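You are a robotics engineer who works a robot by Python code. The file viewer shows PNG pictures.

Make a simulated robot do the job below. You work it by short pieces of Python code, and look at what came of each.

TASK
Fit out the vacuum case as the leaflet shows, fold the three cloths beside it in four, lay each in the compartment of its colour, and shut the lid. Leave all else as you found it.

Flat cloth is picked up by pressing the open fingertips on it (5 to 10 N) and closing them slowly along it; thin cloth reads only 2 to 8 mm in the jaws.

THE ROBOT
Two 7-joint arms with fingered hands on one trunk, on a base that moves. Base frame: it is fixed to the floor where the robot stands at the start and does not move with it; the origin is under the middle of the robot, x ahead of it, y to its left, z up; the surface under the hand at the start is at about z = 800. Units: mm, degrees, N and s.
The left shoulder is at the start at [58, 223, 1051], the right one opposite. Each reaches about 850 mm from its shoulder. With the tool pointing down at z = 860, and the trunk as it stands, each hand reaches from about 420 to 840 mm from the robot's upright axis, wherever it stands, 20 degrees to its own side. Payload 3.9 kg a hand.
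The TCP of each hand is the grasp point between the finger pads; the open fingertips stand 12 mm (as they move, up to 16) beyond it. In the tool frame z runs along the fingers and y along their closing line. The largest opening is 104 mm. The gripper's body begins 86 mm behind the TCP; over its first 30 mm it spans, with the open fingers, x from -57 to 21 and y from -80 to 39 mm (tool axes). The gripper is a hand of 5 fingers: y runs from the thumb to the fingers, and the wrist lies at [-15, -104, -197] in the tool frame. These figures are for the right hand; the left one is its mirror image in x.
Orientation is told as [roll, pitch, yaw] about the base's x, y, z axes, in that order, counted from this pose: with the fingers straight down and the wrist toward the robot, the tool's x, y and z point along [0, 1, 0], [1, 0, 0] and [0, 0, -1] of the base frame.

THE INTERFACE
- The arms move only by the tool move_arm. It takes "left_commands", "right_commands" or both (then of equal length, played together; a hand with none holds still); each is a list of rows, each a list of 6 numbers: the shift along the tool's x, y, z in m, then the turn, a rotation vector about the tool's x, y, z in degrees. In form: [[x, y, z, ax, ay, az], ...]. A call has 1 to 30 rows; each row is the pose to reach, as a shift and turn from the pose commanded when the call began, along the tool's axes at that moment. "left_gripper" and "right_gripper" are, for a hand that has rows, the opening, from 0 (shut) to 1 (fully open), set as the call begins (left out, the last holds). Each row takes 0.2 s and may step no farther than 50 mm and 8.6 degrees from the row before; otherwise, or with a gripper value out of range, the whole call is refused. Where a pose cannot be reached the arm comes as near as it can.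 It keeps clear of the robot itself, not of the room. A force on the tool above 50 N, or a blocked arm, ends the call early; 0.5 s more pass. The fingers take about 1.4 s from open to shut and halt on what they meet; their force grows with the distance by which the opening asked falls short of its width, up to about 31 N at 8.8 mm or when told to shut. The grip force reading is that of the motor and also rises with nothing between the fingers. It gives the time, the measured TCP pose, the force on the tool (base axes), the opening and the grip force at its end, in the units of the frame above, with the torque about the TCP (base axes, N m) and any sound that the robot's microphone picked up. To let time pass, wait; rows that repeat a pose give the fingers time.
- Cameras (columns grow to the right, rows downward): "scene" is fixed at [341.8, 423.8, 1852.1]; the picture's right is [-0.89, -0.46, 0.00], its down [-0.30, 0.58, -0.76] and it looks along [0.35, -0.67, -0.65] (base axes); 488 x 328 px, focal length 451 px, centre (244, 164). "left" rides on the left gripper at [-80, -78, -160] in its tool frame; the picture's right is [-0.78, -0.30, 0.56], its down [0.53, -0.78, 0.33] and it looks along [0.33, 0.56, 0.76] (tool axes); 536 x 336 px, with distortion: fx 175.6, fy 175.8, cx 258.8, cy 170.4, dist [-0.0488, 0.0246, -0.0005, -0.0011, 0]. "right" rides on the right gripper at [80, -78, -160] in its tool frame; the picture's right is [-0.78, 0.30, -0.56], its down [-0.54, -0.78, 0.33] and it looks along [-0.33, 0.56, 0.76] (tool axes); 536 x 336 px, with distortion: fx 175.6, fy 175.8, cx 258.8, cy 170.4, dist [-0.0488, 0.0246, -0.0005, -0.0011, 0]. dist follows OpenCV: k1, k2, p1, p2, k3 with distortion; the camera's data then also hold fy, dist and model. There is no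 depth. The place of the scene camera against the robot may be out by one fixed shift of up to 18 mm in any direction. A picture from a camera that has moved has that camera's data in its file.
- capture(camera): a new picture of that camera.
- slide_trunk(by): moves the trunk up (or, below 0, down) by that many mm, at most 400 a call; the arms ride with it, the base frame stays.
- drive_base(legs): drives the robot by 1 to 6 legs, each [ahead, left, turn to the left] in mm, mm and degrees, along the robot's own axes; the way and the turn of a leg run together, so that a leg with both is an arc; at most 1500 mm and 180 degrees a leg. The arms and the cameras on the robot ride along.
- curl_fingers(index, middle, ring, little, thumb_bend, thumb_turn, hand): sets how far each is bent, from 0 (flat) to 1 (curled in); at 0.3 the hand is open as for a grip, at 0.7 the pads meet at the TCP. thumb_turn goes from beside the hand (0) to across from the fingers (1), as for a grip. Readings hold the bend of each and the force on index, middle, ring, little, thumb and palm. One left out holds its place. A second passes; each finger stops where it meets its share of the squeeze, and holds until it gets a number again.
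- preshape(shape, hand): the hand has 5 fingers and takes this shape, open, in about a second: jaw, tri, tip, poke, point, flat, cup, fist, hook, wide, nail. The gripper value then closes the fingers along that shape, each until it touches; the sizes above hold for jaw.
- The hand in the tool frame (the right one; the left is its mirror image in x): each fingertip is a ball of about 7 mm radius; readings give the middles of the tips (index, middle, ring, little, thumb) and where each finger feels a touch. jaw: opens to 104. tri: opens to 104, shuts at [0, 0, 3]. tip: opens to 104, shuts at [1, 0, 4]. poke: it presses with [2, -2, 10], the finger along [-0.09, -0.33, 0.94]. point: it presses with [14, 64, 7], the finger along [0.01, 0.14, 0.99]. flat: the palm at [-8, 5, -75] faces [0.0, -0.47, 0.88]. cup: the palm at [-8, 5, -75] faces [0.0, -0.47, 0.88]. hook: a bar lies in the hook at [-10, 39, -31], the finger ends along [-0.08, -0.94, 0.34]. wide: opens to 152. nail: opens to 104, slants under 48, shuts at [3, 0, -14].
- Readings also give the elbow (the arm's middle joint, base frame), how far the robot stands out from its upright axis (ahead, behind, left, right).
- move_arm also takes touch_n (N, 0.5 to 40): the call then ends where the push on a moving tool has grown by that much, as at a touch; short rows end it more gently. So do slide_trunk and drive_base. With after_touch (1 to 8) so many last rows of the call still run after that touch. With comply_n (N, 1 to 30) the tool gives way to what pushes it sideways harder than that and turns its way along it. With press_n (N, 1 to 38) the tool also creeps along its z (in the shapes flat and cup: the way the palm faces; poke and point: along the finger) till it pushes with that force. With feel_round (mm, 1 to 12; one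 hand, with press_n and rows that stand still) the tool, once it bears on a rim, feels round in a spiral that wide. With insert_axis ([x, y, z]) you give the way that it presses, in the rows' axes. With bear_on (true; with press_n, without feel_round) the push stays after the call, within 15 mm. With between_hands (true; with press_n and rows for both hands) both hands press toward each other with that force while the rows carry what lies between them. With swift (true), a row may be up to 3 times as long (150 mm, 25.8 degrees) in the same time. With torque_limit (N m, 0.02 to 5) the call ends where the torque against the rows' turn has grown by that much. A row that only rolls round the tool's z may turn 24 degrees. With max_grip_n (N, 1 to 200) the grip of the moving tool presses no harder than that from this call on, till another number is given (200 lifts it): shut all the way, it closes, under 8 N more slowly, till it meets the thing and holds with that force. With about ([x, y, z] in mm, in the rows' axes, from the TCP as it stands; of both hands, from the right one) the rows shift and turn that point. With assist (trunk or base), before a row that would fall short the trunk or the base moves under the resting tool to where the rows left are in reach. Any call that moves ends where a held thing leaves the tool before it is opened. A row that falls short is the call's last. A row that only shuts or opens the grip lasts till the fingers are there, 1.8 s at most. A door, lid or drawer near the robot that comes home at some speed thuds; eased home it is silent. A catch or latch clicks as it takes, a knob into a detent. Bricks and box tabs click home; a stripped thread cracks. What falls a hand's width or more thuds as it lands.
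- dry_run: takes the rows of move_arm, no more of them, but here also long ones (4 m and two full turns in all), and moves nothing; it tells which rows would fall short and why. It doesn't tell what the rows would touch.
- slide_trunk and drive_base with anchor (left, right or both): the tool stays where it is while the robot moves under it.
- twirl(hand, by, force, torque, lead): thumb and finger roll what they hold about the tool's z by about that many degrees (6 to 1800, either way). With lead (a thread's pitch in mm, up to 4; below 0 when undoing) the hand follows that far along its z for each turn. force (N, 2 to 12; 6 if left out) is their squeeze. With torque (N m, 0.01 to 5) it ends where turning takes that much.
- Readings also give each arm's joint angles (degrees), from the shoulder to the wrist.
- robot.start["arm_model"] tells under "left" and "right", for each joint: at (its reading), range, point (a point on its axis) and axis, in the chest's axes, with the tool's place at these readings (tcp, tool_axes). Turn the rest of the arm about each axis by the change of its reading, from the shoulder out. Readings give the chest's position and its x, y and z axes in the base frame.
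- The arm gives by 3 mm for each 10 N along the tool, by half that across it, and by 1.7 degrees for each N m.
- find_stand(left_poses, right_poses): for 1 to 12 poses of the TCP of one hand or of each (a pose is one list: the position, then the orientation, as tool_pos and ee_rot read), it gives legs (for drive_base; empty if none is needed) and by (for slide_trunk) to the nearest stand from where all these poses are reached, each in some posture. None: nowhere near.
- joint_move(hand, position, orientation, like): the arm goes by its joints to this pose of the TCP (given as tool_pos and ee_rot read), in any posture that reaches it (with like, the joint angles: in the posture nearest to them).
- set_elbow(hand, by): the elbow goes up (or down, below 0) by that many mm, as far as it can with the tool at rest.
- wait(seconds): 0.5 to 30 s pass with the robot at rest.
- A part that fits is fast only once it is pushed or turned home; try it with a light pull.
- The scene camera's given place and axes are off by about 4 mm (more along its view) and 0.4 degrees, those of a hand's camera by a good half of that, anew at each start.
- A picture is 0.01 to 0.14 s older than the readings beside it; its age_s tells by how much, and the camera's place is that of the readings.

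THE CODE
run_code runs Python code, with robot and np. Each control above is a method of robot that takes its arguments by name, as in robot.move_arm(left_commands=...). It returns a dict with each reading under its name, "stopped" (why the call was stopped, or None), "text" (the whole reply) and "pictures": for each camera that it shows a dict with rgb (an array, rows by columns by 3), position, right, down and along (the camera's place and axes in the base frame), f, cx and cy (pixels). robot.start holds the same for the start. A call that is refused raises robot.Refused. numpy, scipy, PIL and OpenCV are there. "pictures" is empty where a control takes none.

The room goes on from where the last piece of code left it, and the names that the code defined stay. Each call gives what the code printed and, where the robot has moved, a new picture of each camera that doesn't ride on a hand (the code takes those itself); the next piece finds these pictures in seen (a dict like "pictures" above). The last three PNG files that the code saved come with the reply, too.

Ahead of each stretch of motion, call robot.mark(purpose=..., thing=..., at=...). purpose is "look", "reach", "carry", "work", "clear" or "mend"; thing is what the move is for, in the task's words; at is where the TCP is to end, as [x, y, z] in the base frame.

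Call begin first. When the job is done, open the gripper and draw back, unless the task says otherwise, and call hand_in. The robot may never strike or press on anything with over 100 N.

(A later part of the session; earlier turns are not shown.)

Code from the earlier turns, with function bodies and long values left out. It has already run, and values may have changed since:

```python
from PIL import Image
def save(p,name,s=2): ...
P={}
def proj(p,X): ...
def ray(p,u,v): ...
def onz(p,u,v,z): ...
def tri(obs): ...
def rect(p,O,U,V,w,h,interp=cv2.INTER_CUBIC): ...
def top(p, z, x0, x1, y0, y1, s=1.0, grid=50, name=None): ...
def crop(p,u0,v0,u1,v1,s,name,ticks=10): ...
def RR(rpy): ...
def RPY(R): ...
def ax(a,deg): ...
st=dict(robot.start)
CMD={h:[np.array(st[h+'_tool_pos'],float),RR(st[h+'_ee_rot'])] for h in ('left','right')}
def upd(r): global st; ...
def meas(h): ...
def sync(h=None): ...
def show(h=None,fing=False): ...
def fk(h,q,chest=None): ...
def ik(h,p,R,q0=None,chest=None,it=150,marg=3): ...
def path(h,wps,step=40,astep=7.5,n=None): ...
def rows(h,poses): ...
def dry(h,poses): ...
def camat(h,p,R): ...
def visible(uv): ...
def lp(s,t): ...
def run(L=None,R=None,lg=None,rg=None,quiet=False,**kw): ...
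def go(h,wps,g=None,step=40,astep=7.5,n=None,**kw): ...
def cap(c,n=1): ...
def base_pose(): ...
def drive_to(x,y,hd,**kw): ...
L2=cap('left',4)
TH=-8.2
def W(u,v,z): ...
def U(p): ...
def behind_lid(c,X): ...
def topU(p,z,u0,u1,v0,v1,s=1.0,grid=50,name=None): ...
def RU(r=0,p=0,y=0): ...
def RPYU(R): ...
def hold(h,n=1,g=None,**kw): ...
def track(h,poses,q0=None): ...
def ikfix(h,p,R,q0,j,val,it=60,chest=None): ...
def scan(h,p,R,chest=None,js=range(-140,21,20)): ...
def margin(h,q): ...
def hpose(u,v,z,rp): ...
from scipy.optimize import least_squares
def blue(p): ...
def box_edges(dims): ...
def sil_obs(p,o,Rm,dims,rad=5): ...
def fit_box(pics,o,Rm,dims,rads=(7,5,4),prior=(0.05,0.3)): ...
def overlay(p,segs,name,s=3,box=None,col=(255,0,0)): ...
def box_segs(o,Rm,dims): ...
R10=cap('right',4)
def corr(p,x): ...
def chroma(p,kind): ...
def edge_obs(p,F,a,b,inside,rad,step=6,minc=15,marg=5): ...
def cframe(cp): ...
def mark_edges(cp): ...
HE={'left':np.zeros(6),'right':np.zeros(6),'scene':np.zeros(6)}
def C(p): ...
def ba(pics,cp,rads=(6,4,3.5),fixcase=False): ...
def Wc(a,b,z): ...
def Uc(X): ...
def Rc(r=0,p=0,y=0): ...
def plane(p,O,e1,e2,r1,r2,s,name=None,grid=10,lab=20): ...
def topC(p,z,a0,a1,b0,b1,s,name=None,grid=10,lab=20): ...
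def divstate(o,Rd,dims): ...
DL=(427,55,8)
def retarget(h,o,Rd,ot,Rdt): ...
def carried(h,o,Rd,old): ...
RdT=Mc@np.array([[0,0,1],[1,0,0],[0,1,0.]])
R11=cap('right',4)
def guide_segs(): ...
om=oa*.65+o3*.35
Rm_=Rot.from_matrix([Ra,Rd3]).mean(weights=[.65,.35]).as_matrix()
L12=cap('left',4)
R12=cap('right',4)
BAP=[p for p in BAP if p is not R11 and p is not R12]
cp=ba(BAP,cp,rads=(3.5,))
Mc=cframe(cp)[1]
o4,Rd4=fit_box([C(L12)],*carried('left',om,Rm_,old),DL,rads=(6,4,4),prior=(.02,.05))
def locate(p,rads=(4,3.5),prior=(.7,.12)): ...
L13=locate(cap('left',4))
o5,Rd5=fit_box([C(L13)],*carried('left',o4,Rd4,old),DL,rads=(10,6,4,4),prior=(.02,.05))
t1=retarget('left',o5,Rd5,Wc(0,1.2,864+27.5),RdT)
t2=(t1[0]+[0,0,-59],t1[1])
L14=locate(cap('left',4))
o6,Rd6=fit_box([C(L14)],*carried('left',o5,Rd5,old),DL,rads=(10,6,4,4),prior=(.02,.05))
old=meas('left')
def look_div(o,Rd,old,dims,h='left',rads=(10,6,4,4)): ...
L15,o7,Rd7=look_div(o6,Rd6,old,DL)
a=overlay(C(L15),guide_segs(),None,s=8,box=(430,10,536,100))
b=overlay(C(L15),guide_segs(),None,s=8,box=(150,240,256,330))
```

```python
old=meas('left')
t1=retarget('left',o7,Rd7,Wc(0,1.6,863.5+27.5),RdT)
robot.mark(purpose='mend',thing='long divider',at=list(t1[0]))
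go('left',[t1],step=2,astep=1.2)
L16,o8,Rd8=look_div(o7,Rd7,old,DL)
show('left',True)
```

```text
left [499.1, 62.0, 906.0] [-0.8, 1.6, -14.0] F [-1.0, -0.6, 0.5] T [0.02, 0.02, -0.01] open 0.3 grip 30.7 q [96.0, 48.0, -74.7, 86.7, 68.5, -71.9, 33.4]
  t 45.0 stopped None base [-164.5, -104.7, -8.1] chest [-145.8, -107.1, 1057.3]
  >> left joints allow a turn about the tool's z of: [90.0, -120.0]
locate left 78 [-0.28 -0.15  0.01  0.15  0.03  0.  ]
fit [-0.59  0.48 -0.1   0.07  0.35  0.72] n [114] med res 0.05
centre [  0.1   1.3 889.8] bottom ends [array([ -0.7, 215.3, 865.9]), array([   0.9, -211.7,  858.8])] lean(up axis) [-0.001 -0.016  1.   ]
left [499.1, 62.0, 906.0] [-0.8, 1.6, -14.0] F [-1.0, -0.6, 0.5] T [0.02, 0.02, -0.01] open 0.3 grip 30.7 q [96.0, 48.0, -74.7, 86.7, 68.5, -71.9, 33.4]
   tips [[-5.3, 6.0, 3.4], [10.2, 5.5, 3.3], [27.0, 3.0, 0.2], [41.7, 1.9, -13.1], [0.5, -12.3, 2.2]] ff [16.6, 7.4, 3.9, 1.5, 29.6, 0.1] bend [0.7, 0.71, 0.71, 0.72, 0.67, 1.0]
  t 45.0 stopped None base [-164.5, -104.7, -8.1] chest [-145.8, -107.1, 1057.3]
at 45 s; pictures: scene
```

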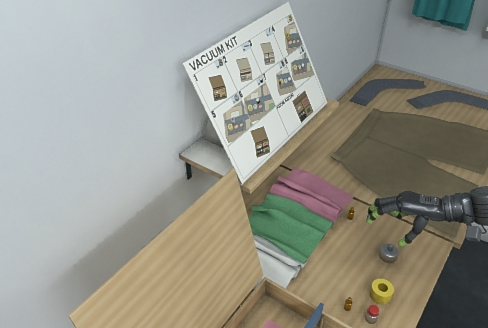

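```python
old=meas('left')
robot.mark(purpose='carry',thing='long divider',at=list(CMD['left'][0]+[0,0,-55]))
go('left',[(CMD['left'][0]+Mc@[0,-0.4,-16],None)],step=2.5,touch_n=4)
L17,o9,Rd9=look_div(o8,Rd8,old,DL)
a=overlay(C(L17),guide_segs(),None,s=8,box=(430,0,536,90)); b=overlay(C(L17),guide_segs(),None,s=8,box=(140,240,246,330))
Image.fromarray(np.hstack([b,a])).save('a.png')
```

```text
left [500.1, 60.4, 890.6] [-0.7, 1.8, -14.2] F [-0.4, -1.8, -0.3] T [0.12, -0.04, -0.04] open 0.3 grip 31.3 q [94.5, 47.9, -75.1, 86.8, 67.6, -70.7, 33.6]
  t 46.7 stopped None base [-164.5, -104.7, -8.1] chest [-145.6, -107.7, 1058.5]
  >> left joints allow a turn about the tool's z of: [90.0, -120.0]
locate left 78 [-0.19 -0.19 -1.61  0.09  0.04 -0.09]
fit [-1.45  0.3  -0.64  0.02  0.26  2.95] n [96] med res 0.06
centre [ -0.4   0.  873.7] bottom ends [array([ -1.5, 214.9, 861.3]), array([   0.6, -211. ,  831.3])] lean(up axis) [ 0.003 -0.07   0.998]
at 47 s; pictures: scene, a.png
```

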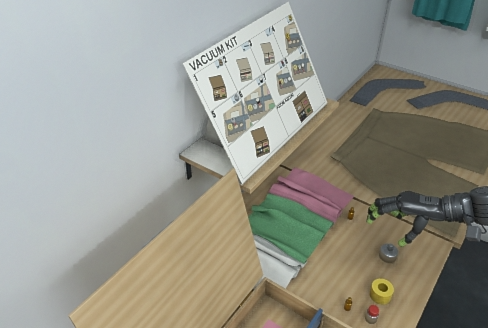

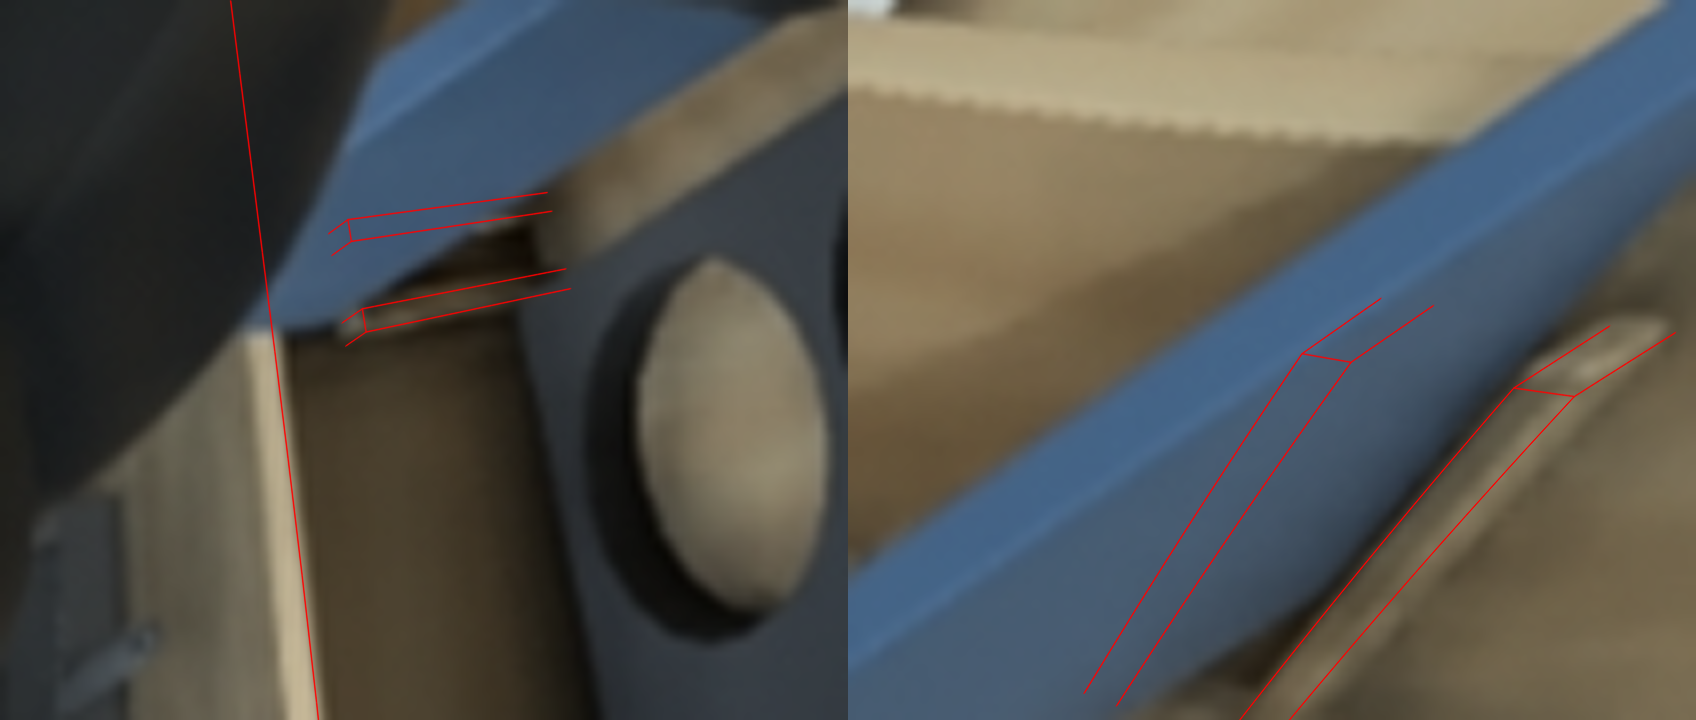

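```python
old=meas('left')
robot.mark(purpose='work',thing='long divider',at=list(CMD['left'][0]+Mc@[1.2,0,0]))
go('left',[(CMD['left'][0]+Mc@[1.2,-0.3,0.5],ax([0,0,1],-0.5)@CMD['left'][1])],n=2)
L18,o10,Rd10=look_div(o9,Rd9,old,DL,rads=(14,10,6,4))
a=overlay(C(L18),guide_segs(),None,s=8,box=(430,0,536,90)); b=overlay(C(L18),guide_segs(),None,s=8,box=(140,240,246,330))
Image.fromarray(np.hstack([b,a])).save('a.png')
```

```text
left [500.6, 60.5, 890.4] [-0.9, 1.7, -14.6] F [-1.7, 0.4, 0.0] T [0.08, 0.05, -0.08] open 0.4 grip 30.7 q [94.3, 47.9, -74.9, 86.6, 67.9, -70.2, 32.9]
  t 47.6 stopped None base [-164.5, -104.7, -8.1] chest [-146.0, -107.4, 1058.6]
  >> left joints allow a turn about the tool's z of: [90.0, -120.0]
locate left 78 [-0.12  0.22 -0.14  0.09  0.11  0.04]
fit [ 0.01 -1.36 -0.55  0.86  0.4   0.48] n [103] med res 0.05
centre [  0.1  -1.2 873.1] bottom ends [array([ -1.4, 213.8, 861.7]), array([   0.7, -212. ,  829.7])] lean(up axis) [ 0.016 -0.075  0.997]
at 48 s; pictures: scene, a.png
```

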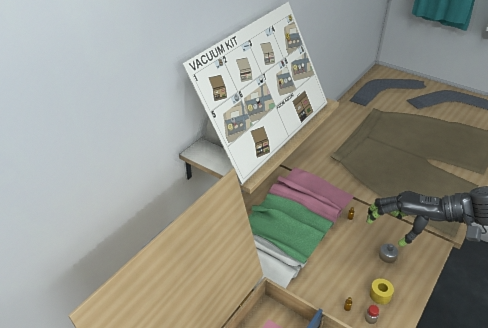

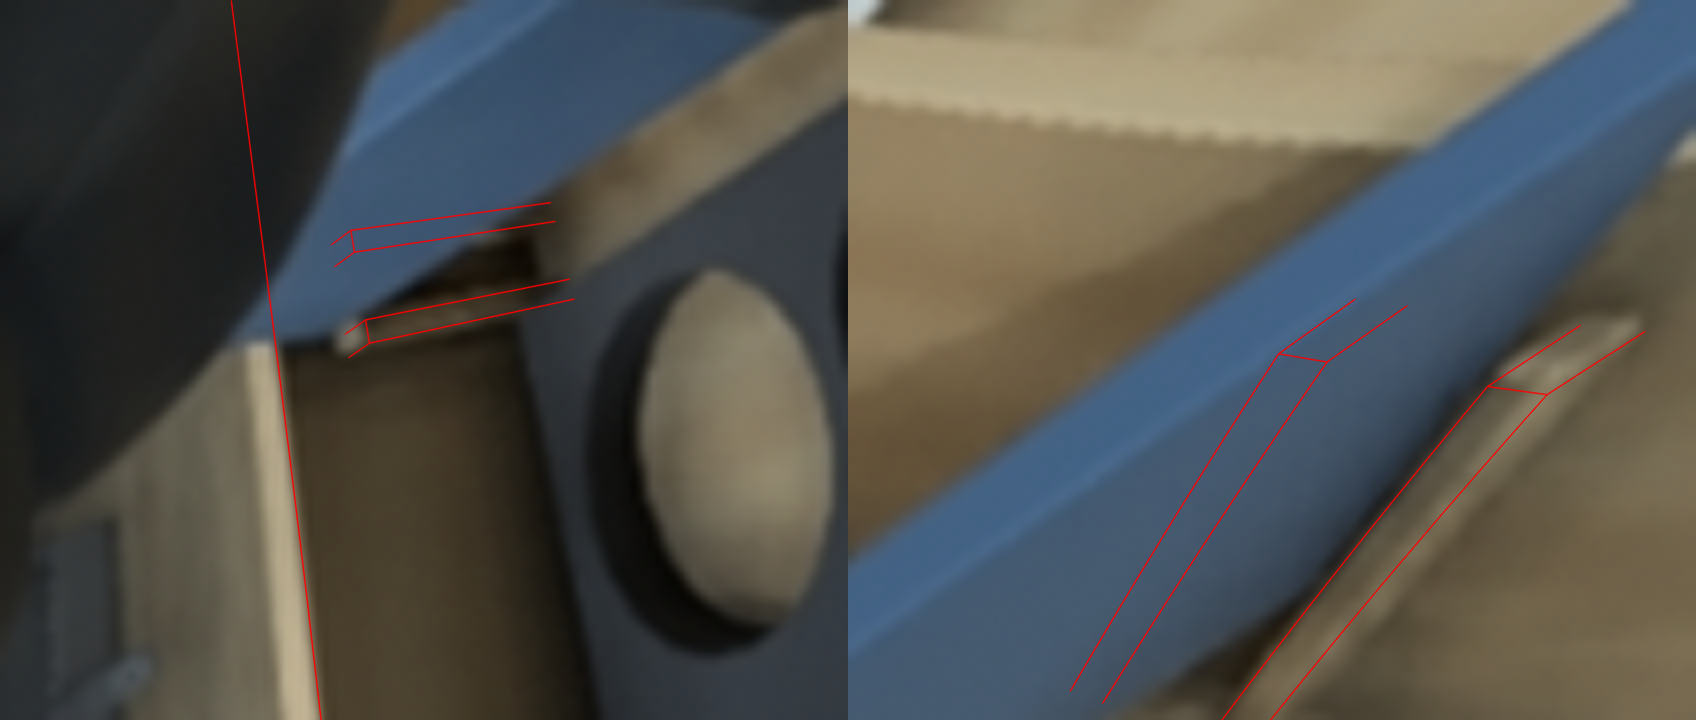

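```python
old=meas('left')
go('left',[(CMD['left'][0]+Mc@[0.6,-0.2,1.5],ax([0,0,1],-1.6)@CMD['left'][1])],n=3)
L19,o11,Rd11=look_div(o10,Rd10,old,DL,rads=(14,10,6,4))
a=overlay(C(L19),guide_segs(),None,s=8,box=(430,0,536,90)); b=overlay(C(L19),guide_segs(),None,s=8,box=(140,240,246,330))
Image.fromarray(np.hstack([b,a])).save('a.png')
```

```text
left [501.9, 61.4, 892.7] [-0.9, 1.8, -16.0] F [-1.1, -0.2, -0.2] T [0.07, 0.0, -0.04] open 0.4 grip 30.9 q [94.4, 47.8, -74.6, 85.9, 68.8, -70.0, 31.0]
  t 48.4 stopped None base [-164.5, -104.7, -8.1] chest [-145.6, -107.3, 1058.5]
  >> left joints allow a turn about the tool's z of: [90.0, -120.0]
locate left 77 [ 0.9   0.01 -0.8   0.11  0.18  0.03]
fit [ 1.42 -0.58 -0.98  0.09  0.97 -0.79] n [109] med res 0.05
centre [  1.8  -0.4 874.4] bottom ends [array([  1.8, 214.4, 860.1]), array([   0.8, -211.8,  833.8])] lean(up axis) [ 0.018 -0.062  0.998]
at 48 s; pictures: scene, a.png
```

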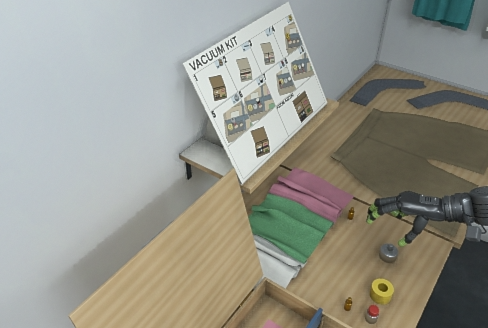

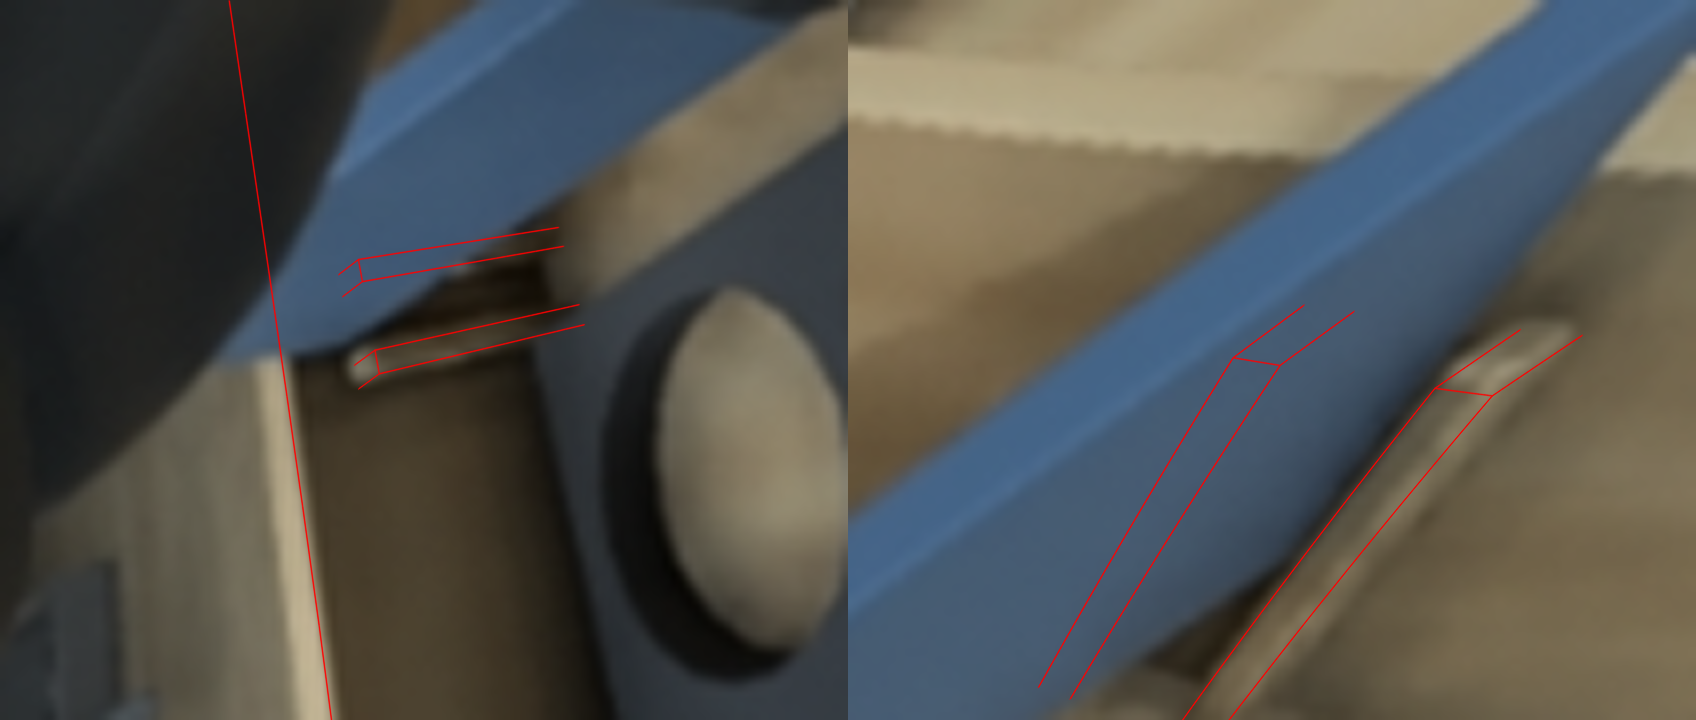

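```python
old=meas('left')
piv=Wc(1,213,860); dR=ax(Mc[:,0],-2.4)
p1=piv+dR@(CMD['left'][0]-piv)+Mc@[-0.6,-0.5,0]
robot.mark(purpose='mend',thing='long divider',at=list(p1))
go('left',[(p1,ax([0,0,1],0.5)@dR@CMD['left'][1])],n=4)
L20,o12,Rd12=look_div(o11,Rd11,old,DL,rads=(16,12,8,6,4))
a=overlay(C(L20),guide_segs(),None,s=8,box=(430,0,536,90)); b=overlay(C(L20),guide_segs(),None,s=8,box=(140,240,246,330))
Image.fromarray(np.hstack([b,a])).save('a.png')
```

```text
left [501.2, 62.2, 899.8] [-3.4, 1.5, -15.6] F [0.1, -0.2, 0.9] T [0.09, -0.02, 0.02] open 0.4 grip 30.7 q [94.3, 48.6, -73.3, 85.6, 70.9, -69.7, 30.7]
  t 49.7 stopped None base [-164.5, -104.7, -8.1] chest [-145.5, -107.4, 1058.5]
  >> left joints allow a turn about the tool's z of: [80.0, -120.0]
locate left 80 [0.09 0.1  0.73 0.02 0.02 0.05]
fit [-0.44  0.    1.17 -0.59 -0.21 -0.54] n [115] med res 0.05
centre [  0.9  -0.5 884.4] bottom ends [array([  0.1, 213.2, 858.6]), array([   1.1, -213.8,  855.1])] lean(up axis) [ 0.009 -0.008  1.   ]
at 50 s; pictures: scene, a.png
```

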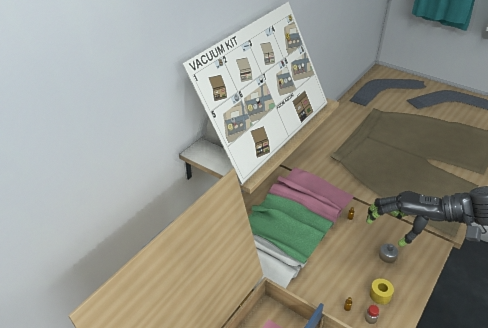

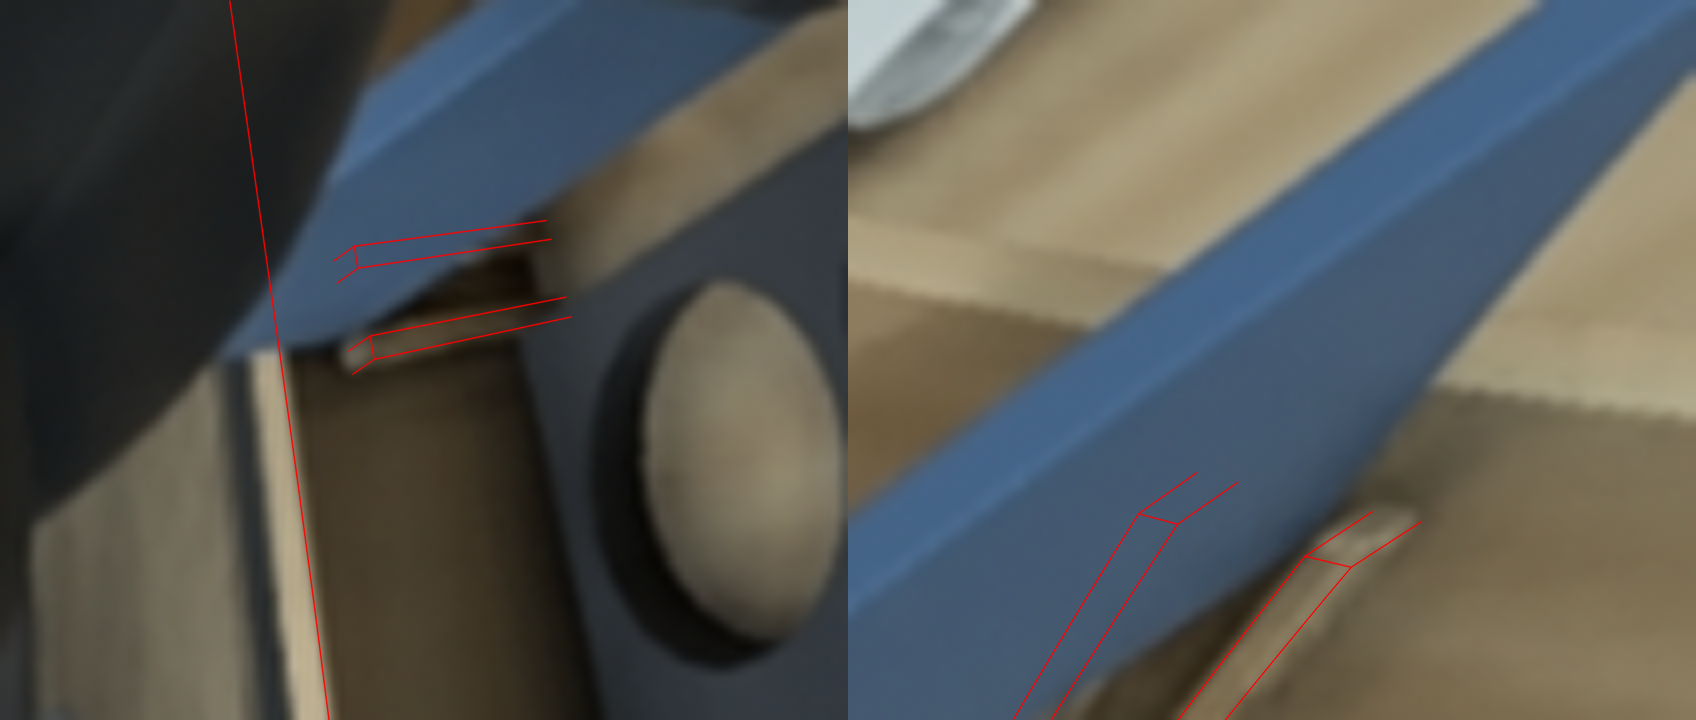

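```python
old=meas('left')
robot.mark(purpose='carry',thing='long divider',at=list(CMD['left'][0]+[0,0,-48]))
go('left',[(CMD['left'][0]+Mc@[0,0,-11],ax(Mc[:,0],-0.7)@CMD['left'][1])],step=2.5,touch_n=5)
L21,o13,Rd13=look_div(o12,Rd12,old,DL,rads=(16,12,8,6,4))
a=overlay(C(L21),guide_segs(),None,s=8,box=(430,0,536,90)); b=overlay(C(L21),guide_segs(),None,s=8,box=(140,240,246,330))
Image.fromarray(np.hstack([b,a])).save('a.png')
```

```text
left [501.3, 61.2, 888.6] [-4.1, 1.6, -15.7] F [0.5, 0.6, 0.2] T [0.07, -0.01, 0.01] open 0.2 grip 30.8 q [92.8, 48.9, -73.2, 85.6, 70.8, -68.2, 30.6]
  t 51.1 stopped None base [-164.5, -104.7, -8.1] chest [-145.5, -107.2, 1058.5]
  >> left joints allow a turn about the tool's z of: [80.0, -130.0]
locate left 82 [-0.08  0.23 -0.78  0.05  0.06 -0.04]
fit [ 0.84  0.75 -1.35  0.2  -0.05 -0.19] n [119] med res 0.07
centre [  1.7  -0.8 872.3] bottom ends [array([  1.3, 212.5, 843.3]), array([   1.3, -214.5,  846.3])] lean(up axis) [0.015 0.007 1.   ]
at 51 s; pictures: scene, a.png
```

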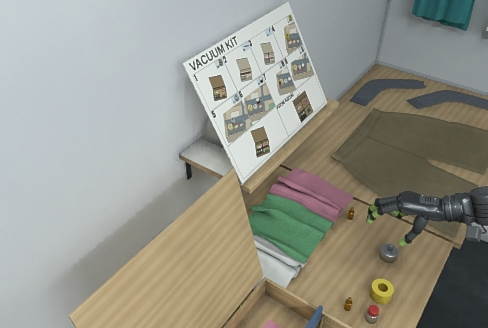

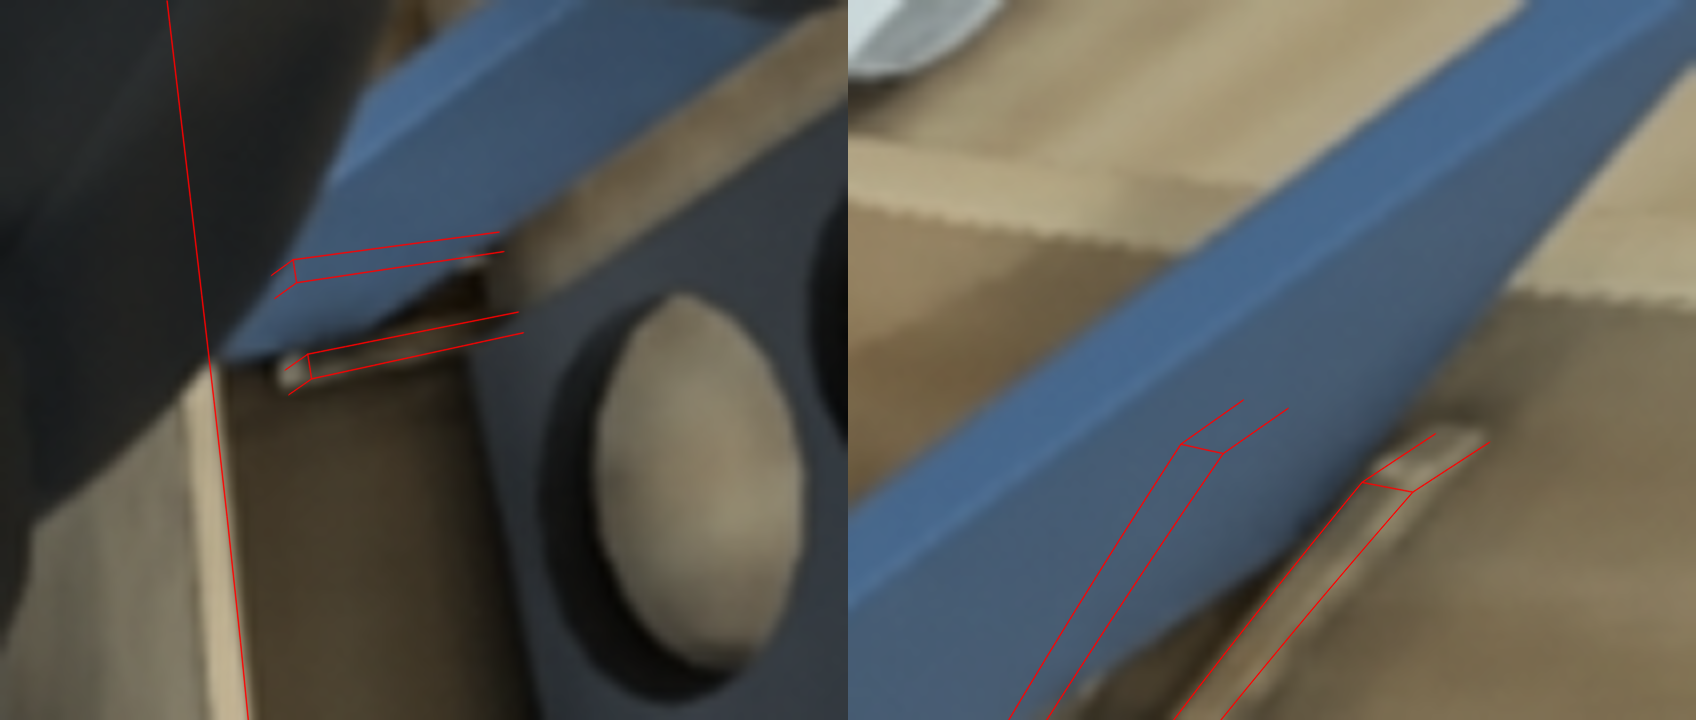

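```python
old=meas('left')
robot.mark(purpose='work',thing='long divider',at=list(CMD['left'][0]+[0,0,-38]))
go('left',[(CMD['left'][0]+Mc@[-1,0.7,-12],ax(Mc[:,0],0.3)@CMD['left'][1]),(CMD['left'][0]+Mc@[-1,0.7,-46],None)],step=5,touch_n=10)
L22,o14,Rd14=look_div(o13,Rd13,old,DL,rads=(12,8,6,4))
save(L22,'a.png',2)
```

```text
left [501.4, 61.8, 851.3] [-3.6, 0.8, -15.9] F [-1.3, 0.9, 1.8] T [0.1, 0.02, 0.01] open 0.2 grip 31.0 q [89.1, 49.6, -75.0, 86.5, 67.8, -63.3, 31.9]
  t 53.9 stopped stopped in row 10 (left hand): the force on the tool changed by as much as was asked; the commanded pose now lies on the row's line, as far along as the tool got base [-164.5, -104.7, -8.1] chest [-146.2, -107.8, 1057.9]
  >> left joints allow a turn about the tool's z of: [90.0, -130.0] | stopped in row 10 (left hand): the force on the tool changed by as much as was asked; the commanded pose now lies on the row's line, as far along as the tool got
locate left 88 [ 0.39 -0.25 -0.78  0.26  0.05 -0.01]
fit [-1.11  0.28  0.63  0.92 -0.05 -0.36] n [83] med res 0.04
centre [  0.7   0.  835.3] bottom ends [array([  1.2, 213.4, 806.4]), array([  -0.7, -213.6,  809.2])] lean(up axis) [0.016 0.006 1.   ]
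at 54 s; pictures: scene, a.png
```

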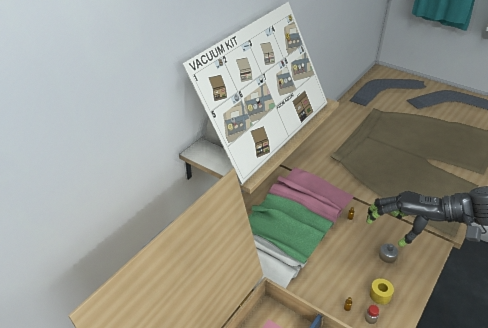

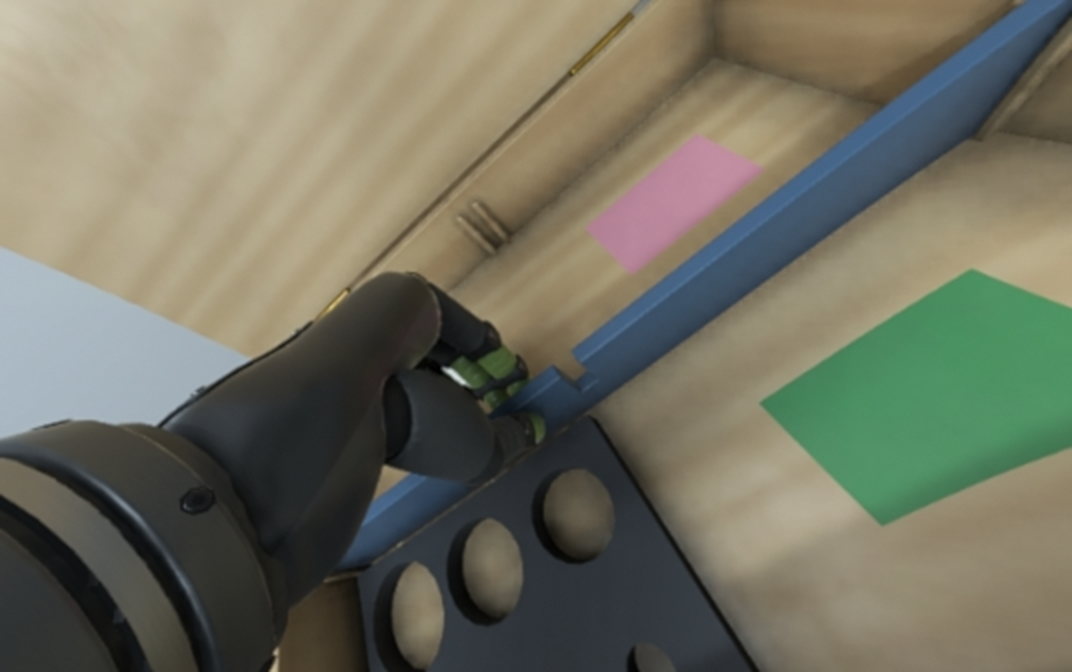

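```python
p0,Rl0=CMD['left']
tg=(W(500,110,1150),RU(0,-15,0))
robot.mark(purpose='clear',thing='long divider',at=list(tg[0]))
run(L=[(p0,Rl0)]*2+path('left',[(p0+[0,0,50],None,20),tg]),lg=0.35)
L23=locate(cap('left',4)); save(L23,'a.png',2)
o15,Rd15=fit_box([C(L23)],o14,Rd14,DL,rads=(5,4),prior=(.05,.3)); divstate(o15,Rd15,DL)
crop(R10,220,20,280,80,12,'b.png'); crop(L2,150,100,210,160,12,'c.png')
```

```text
left [512.7, 37.7, 1147.7] [-0.1, -14.1, -8.0] F [0.3, 0.3, -0.3] T [-0.01, -0.03, -0.01] open 36.4 grip 0.1 q [117.2, 38.8, -68.6, 78.2, 65.3, -84.0, 35.9]
  t 58.4 stopped None base [-164.5, -104.7, -8.1] chest [-146.5, -107.8, 1059.4]
  >> left joints allow a turn about the tool's z of: [80.0, -100.0]
locate left 140 [-0.53 -0.25  0.72  0.05 -0.07 -0.06]
fit [-0.93  0.4  -0.32 -0.05  0.18 -0.06] n [80] med res 0.06
centre [ -0.3   0.3 835. ] bottom ends [array([ -0.4, 213.6, 805.9]), array([  -1. , -213.4,  809.1])] lean(up axis) [0.016 0.008 1.   ]
at 58 s; pictures: scene, a.png, b.png, c.png
```

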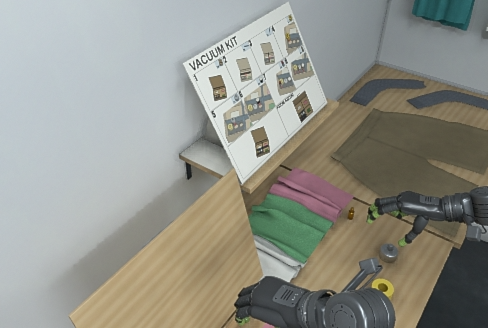

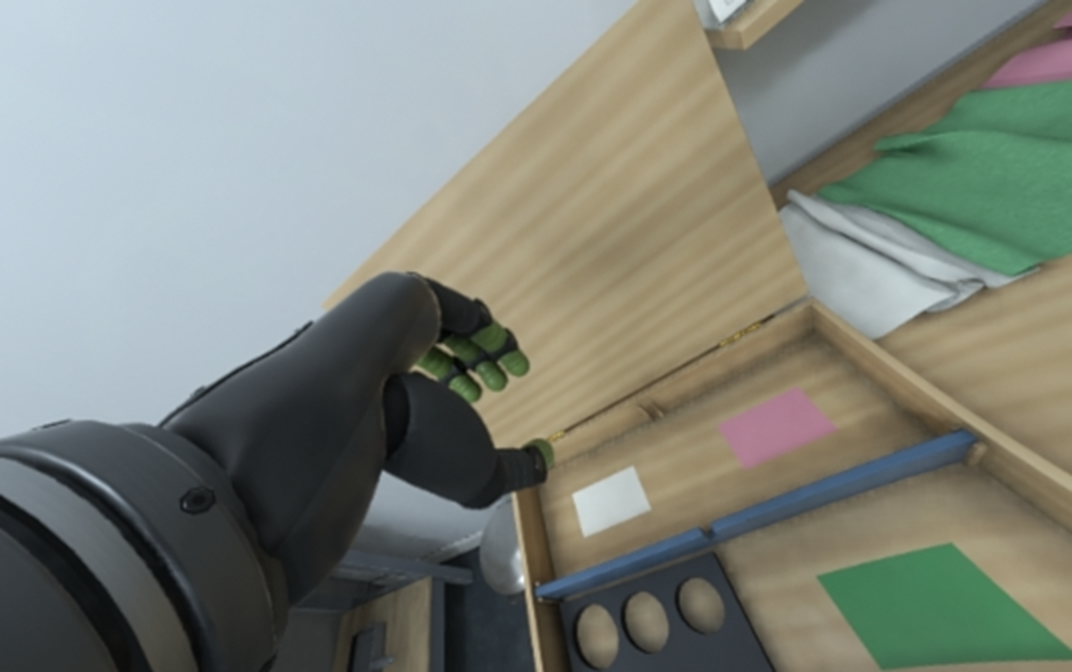

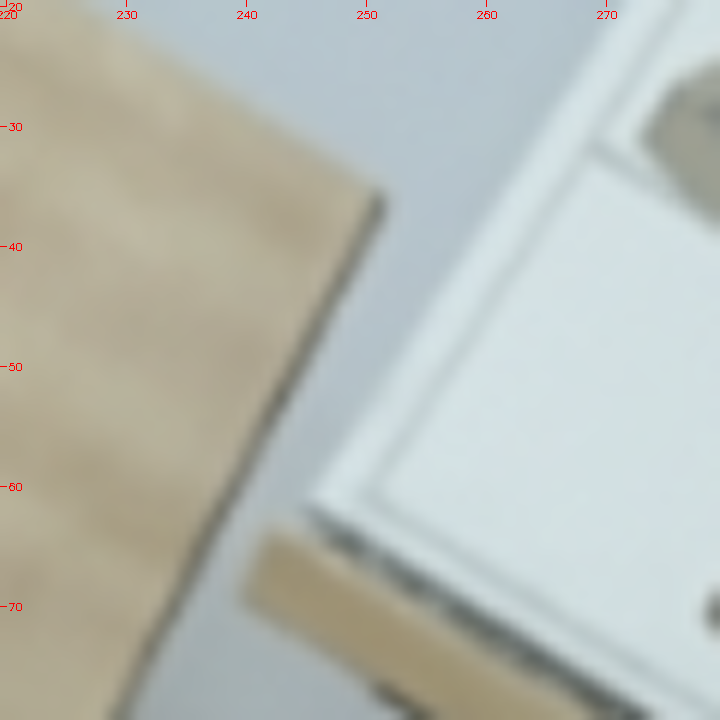

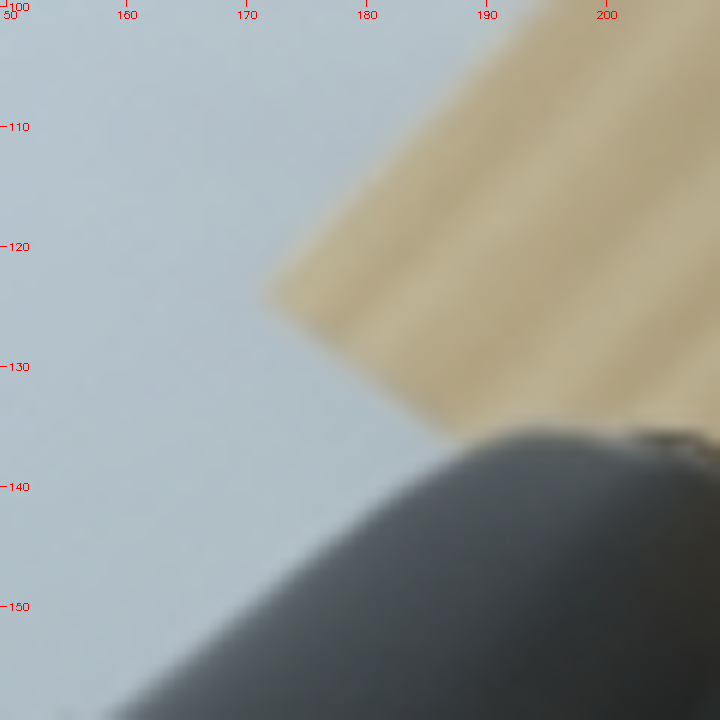

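```python
def onb(p,u,v,b):
    c=C(p); d=Mc.T@ray(c,u,v); o=Uc(c['position']); return (o+d*(b-o[1])/d[1]).round(1)
print('TR',onb(R10,250.3,35,-223),'TL',onb(L2,171,124.3,223),onb(P['left'],255.5,80.5,223),onb(L23,161,153.5,223))
print('BR',onb(R10,188.3,159,-223),'BL',onb(R10,32,67.5,223), 'BR L23',onb(L23,404,147,-223))
X,res=tri([(C(R10),241.5,63.5),(C(L23),369,18)]); print('shelf corner',Uc(X),res)
def pose6(p,R): return list(map(float,np.r_[p,RPY(R)]))
def fs(L=None,R=None):
    a={}
    if L: a['left_poses']=[pose6(*x) for x in L]
    if R: a['right_poses']=[pose6(*x) for x in R]
    r=robot.find_stand(**a); return {k:v for k,v in r.items() if k in('legs','by')},r['text'][:300]
print(fs(L=[(Wc(272,0,1180),Rc(0,-10,0)),(Wc(170,0,1190),Rc(0,-10,0)),(Wc(-50,0,1110),Rc()),(Wc(-140,0,910),Rc())]))
print(fs(L=[(W(835,108,811),RU())]))
print(fs(L=[(W(835,108,811),RU()),(W(800,108,950),RU())],R=[(W(715,-70,825),RU()),(W(560,-220,825),RU())]))
```

```text
TR [ 249.8 -223.  1196.6] TL [ 259.6  223.  1196.6] [ 266.1  223.  1190.5] [ 259.6  223.  1191.9]
BR [ 171.6 -223.   877.2] BL [174.7 223.  873.9] BR L23 [ 174.8 -223.   866.5]
shelf corner [ 229.65139285 -235.45403476 1136.7       ] [1.7 1.7]
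({'legs': [[300.0, -150.0, 0.0]], 'by': 200.0}, 'legs: [[300.0, -150.0, 0.0]]\nby: 200.0')
({'legs': [[225.0, 0.0, 0.0], [0.0, 0.0, -15.0]], 'by': -100.0}, 'legs: [[225.0, 0.0, 0.0], [0.0, 0.0, -15.0]]\nby: -100.0')
({'legs': [[300.0, 75.0, 0.0], [0.0, 0.0, -15.0]], 'by': 0.0}, 'legs: [[300.0, 75.0, 0.0], [0.0, 0.0, -15.0]]\nby: 0.0')
at 58 s; pictures: scene
```

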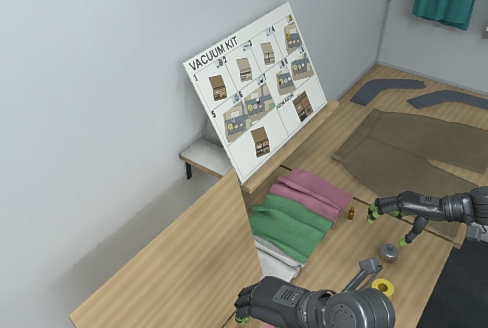

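```python
tg=(W(270,-440,1030),RU(0,0,10))
q,e=ik('right',*tg,q0=[100,50,-75,100,60,-85,40]); print(q.round(),e)
robot.mark(purpose='clear',thing='right hand, out of the way of the shelf',at=list(tg[0]))
def jmove(h,p,R,like):
    r=upd(robot.joint_move(hand=h,position=list(map(float,p)),orientation=list(map(float,RPY(R))),like=list(map(float,like))))
    CMD[h]=[np.array(p,float),R]; show(h); print(r['text'][-300:]); return r
jmove('right',*tg,q)
R13=cap('right',3); save(R13,'a.png',2)
```

```text
[107.  77. -61. 123.  89. -90.  36.] 0.0019360510576026454
right [205.0, -474.6, 1029.2] [0.0, -0.1, 1.9] F [0.2, 0.3, 0.2] T [0.0, -0.03, 0.0] open 78.3 grip 0.1 q [104.1, 77.6, -58.0, 123.4, 89.1, -90.1, 35.9]
  t 64.6 stopped None base [-164.5, -104.7, -8.1] chest [-146.9, -108.1, 1061.3]
ight_elbow: [-101.4, -658.7, 1071.8]
trunk travel left (down, up): [-177.0, 214.0]
robot x, y, heading: [-164.5, -104.7, -8.1]
stands out: [704.0, 422.0, 490.0, 612.0]
chest position: [-146.9, -108.1, 1061.3]
chest axes: [[0.9769, -0.1389, -0.1624], [0.1408, 0.99, 0.0006], [0.1607, -0.0235, 0.9867]]
at 65 s; pictures: scene, a.png
```

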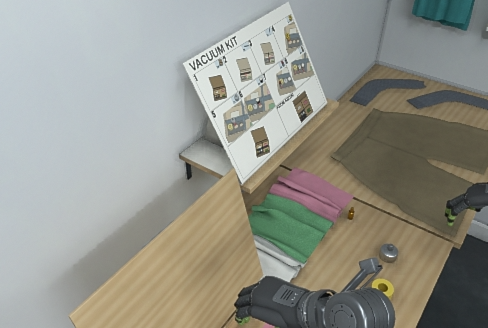

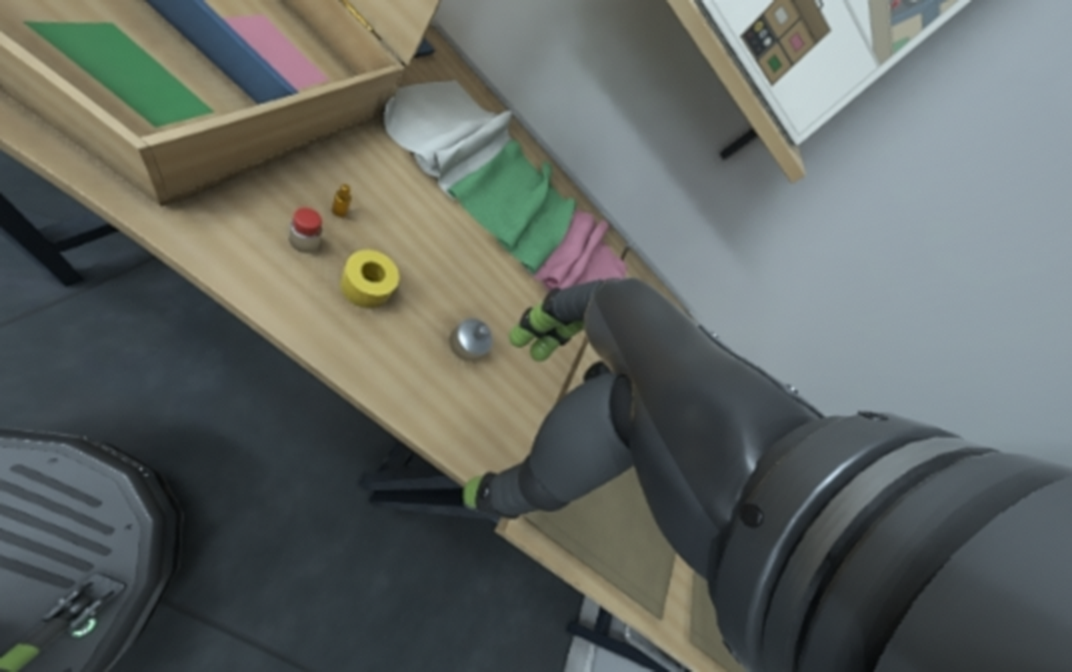

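```python
c=C(R13)
for n,(u,v,z) in dict(leftleg=(35,141,0),rightleg=(185,247,0),r2=(184,238,0),edge1=(150,178,800),edge2=(240,245,800)).items(): print(n,U(onz(c,u,v,z)).round())
for z in(200,280):
    print(z,[U(onz(c,u,v,z)).round().tolist() for u,v in((0,216),(40,219),(72,238),(88,262),(80,300),(58,334))])
print(U(np.r_[base_pose()[:2],0]).round())
topU(c,250,-150,500,-700,400,1.0,name='a.png')
```

```text
leftleg [322. 295.   0.]
rightleg [ 311. -604.    0.]
r2 [ 348. -566.    0.]
edge1 [ 285. -310.  800.]
edge2 [ 289. -554.  800.]
200 [[66.0, 6.0, 200.0], [102.0, -68.0, 200.0], [99.0, -188.0, 200.0], [62.0, -293.0, 200.0], [-32.0, -370.0, 200.0], [-112.0, -396.0, 200.0]]
280 [[75.0, -25.0, 280.0], [108.0, -93.0, 280.0], [105.0, -203.0, 280.0], [71.0, -299.0, 280.0], [-15.0, -370.0, 280.0], [-88.0, -394.0, 280.0]]
[-148. -127.    0.]
at 65 s; pictures: a.png
```

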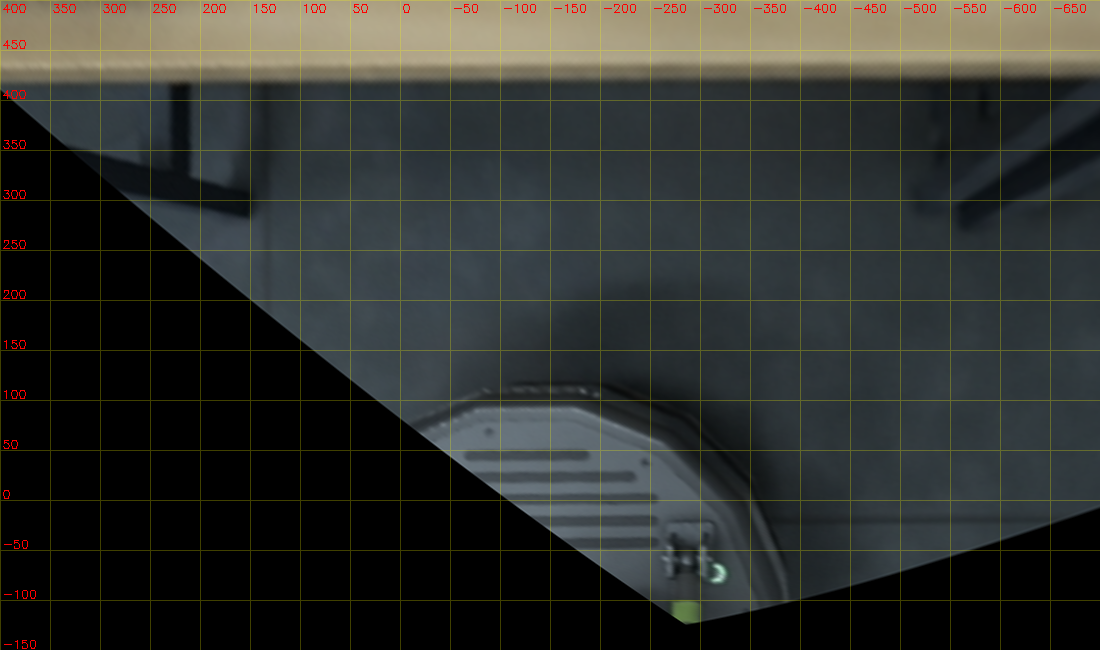

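```python
def chest_at(u,v,hd=TH,dz=0):
    b=base_pose(); cpos=np.array(st['chest position']); cR=np.array(st['chest axes']).T
    dR=ax([0,0,1],hd-b[2]); return W(u,v,0)+dR@(cpos-np.r_[b[:2],0])+[0,0,dz],dR@cR
def best(h,p,R,chest,q0=None,js=range(-120,-19,10)):
    out=(-999,None)
    for j3 in js:
        q,e=ikfix(h,p,R,[100,40,j3,80,60,-80,40] if q0 is None else q0,2,j3,chest=chest,it=40)
        if e<1 and margin(h,q)>out[0]: out=(round(margin(h,q)),q.round())
    return out
HG=np.array([170,0,874.])
def handle(th,r=300,hh=35):
    t=np.radians(th); return Wc(170-r*np.cos(t)+hh*np.sin(t),0,874+r*np.sin(t)+hh*np.cos(t))
for u,v in((-10,-150),(-10,-200),(20,-220)):
    ch=chest_at(u,v); print(u,v)
    for th,pt in((105,-15),(80,-15),(55,-10),(30,-5),(0,0),(0,10)):
        print('  ',th,pt,U(handle(th)).round(),best('left',handle(th),Rc(0,pt,0),ch))
    print('  insert',best('right',Wc(-30,0,850),Rc(0,0,90),ch),best('right',Wc(-30,0,950),Rc(0,0,90),ch))
for u,v in((110,-150),(90,-130),(110,-200)):
    ch=chest_at(u,v); print(u,v,best('left',W(835,108,811),RU(),ch),best('left',W(835,108,940),RU(),ch),best('right',W(715,-70,825),RU(0,0,40),ch))
```

```text
-10 -150
   105 -15 [ 763.   98. 1155.] (21, array([ 126.,   14., -100.,   23.,   95.,  -61.,   10.]))
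   80 -15 [ 634.   97. 1176.] (38, array([132.,  40., -90.,  76.,  79., -75.,  37.]))
   55 -10 [ 509.   96. 1140.] (30, array([138.,  55., -90., 104.,  83., -85.,  50.]))
   30 -5 [ 410.   95. 1054.] (15, array([ 111.,   64.,  -60.,  129.,   81., -100.,   61.]))
   0 0 [352.  95. 909.] (-4, array([ 141.,   76., -120.,  148.,   69.,  -76.,   75.]))
   0 10 [352.  95. 909.] (3, array([  62.,   61.,  -30.,  141.,   72., -109.,   62.]))
  insert (12, array([ 98., -11., -90.,  63., 101., -55., -21.])) (11, array([111., -12., -90.,  60., 115., -59., -22.]))
-10 -200
   105 -15 [ 763.   98. 1155.] (10, array([124.,  14., -90.,  12.,  91., -63.,  -2.]))
   80 -15 [ 634.   97. 1176.] (38, array([132.,  45., -90.,  74.,  80., -73.,  30.]))
   55 -10 [ 509.   96. 1140.] (31, array([138.,  60., -90., 102.,  84., -84.,  42.]))
   30 -5 [ 410.   95. 1054.] (17, array([110.,  73., -60., 127.,  83., -95.,  51.]))
   0 0 [352.  95. 909.] (-2, array([ 44.,  88., -20., 146.,  70., -79.,  58.]))
   0 10 [352.  95. 909.] (6, array([ 143.,   83., -120.,  138.,   81.,  -80.,   56.]))
  insert (1, array([ 98., -22., -90.,  47., 104., -56., -26.])) (0, array([111., -23., -90.,  44., 117., -61., -27.]))
20 -220
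   105 -15 [ 763.   98. 1155.] (37, array([122.,  29., -80.,  39.,  77., -68.,  11.]))
   80 -15 [ 634.   97. 1176.] (36, array([134.,  51., -90.,  80.,  81., -75.,  31.]))
   55 -10 [ 509.   96. 1140.] (29, array([140.,  66., -90., 107.,  86., -86.,  41.]))
   30 -5 [ 410.   95. 1054.] (14, array([ 150.,   81., -100.,  130.,   90.,  -88.,   49.]))
   0 0 [352.  95. 909.] (-5, array([ 47., 110., -30., 149.,  75., -58.,  58.]))
   0 10 [352.  95. 909.] (2, array([ 147.,   92., -120.,  142.,   82.,  -85.,   51.]))
  insert (-1, array([ 98., -24., -90.,  51., 101., -54., -20.])) (-2, array([112., -25., -90.,  47., 115., -59., -21.]))
110 -150 (56, array([ 94.,  33., -90.,  58.,  69., -53.,  32.])) (51, array([107.,  32., -90.,  57.,  77., -64.,  27.])) (33, array([ 95.,  10., -90.,  73.,  70., -55.,  29.]))
90 -130 (48, array([ 95.,  27., -90.,  50.,  71., -52.,  29.])) (46, array([ 111.,   26., -100.,   48.,   86.,  -59.,   25.])) (34, array([ 95.,  11., -90.,  69.,  73., -53.,  23.]))
110 -200 (53, array([ 81.,  34., -60.,  55.,  55., -62.,  18.])) (52, array([107.,  36., -90.,  54.,  80., -63.,  20.])) (24, array([ 95.,   1., -90.,  64.,  69., -55.,  29.]))
at 65 s; pictures: none, as the robot has not moved
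```

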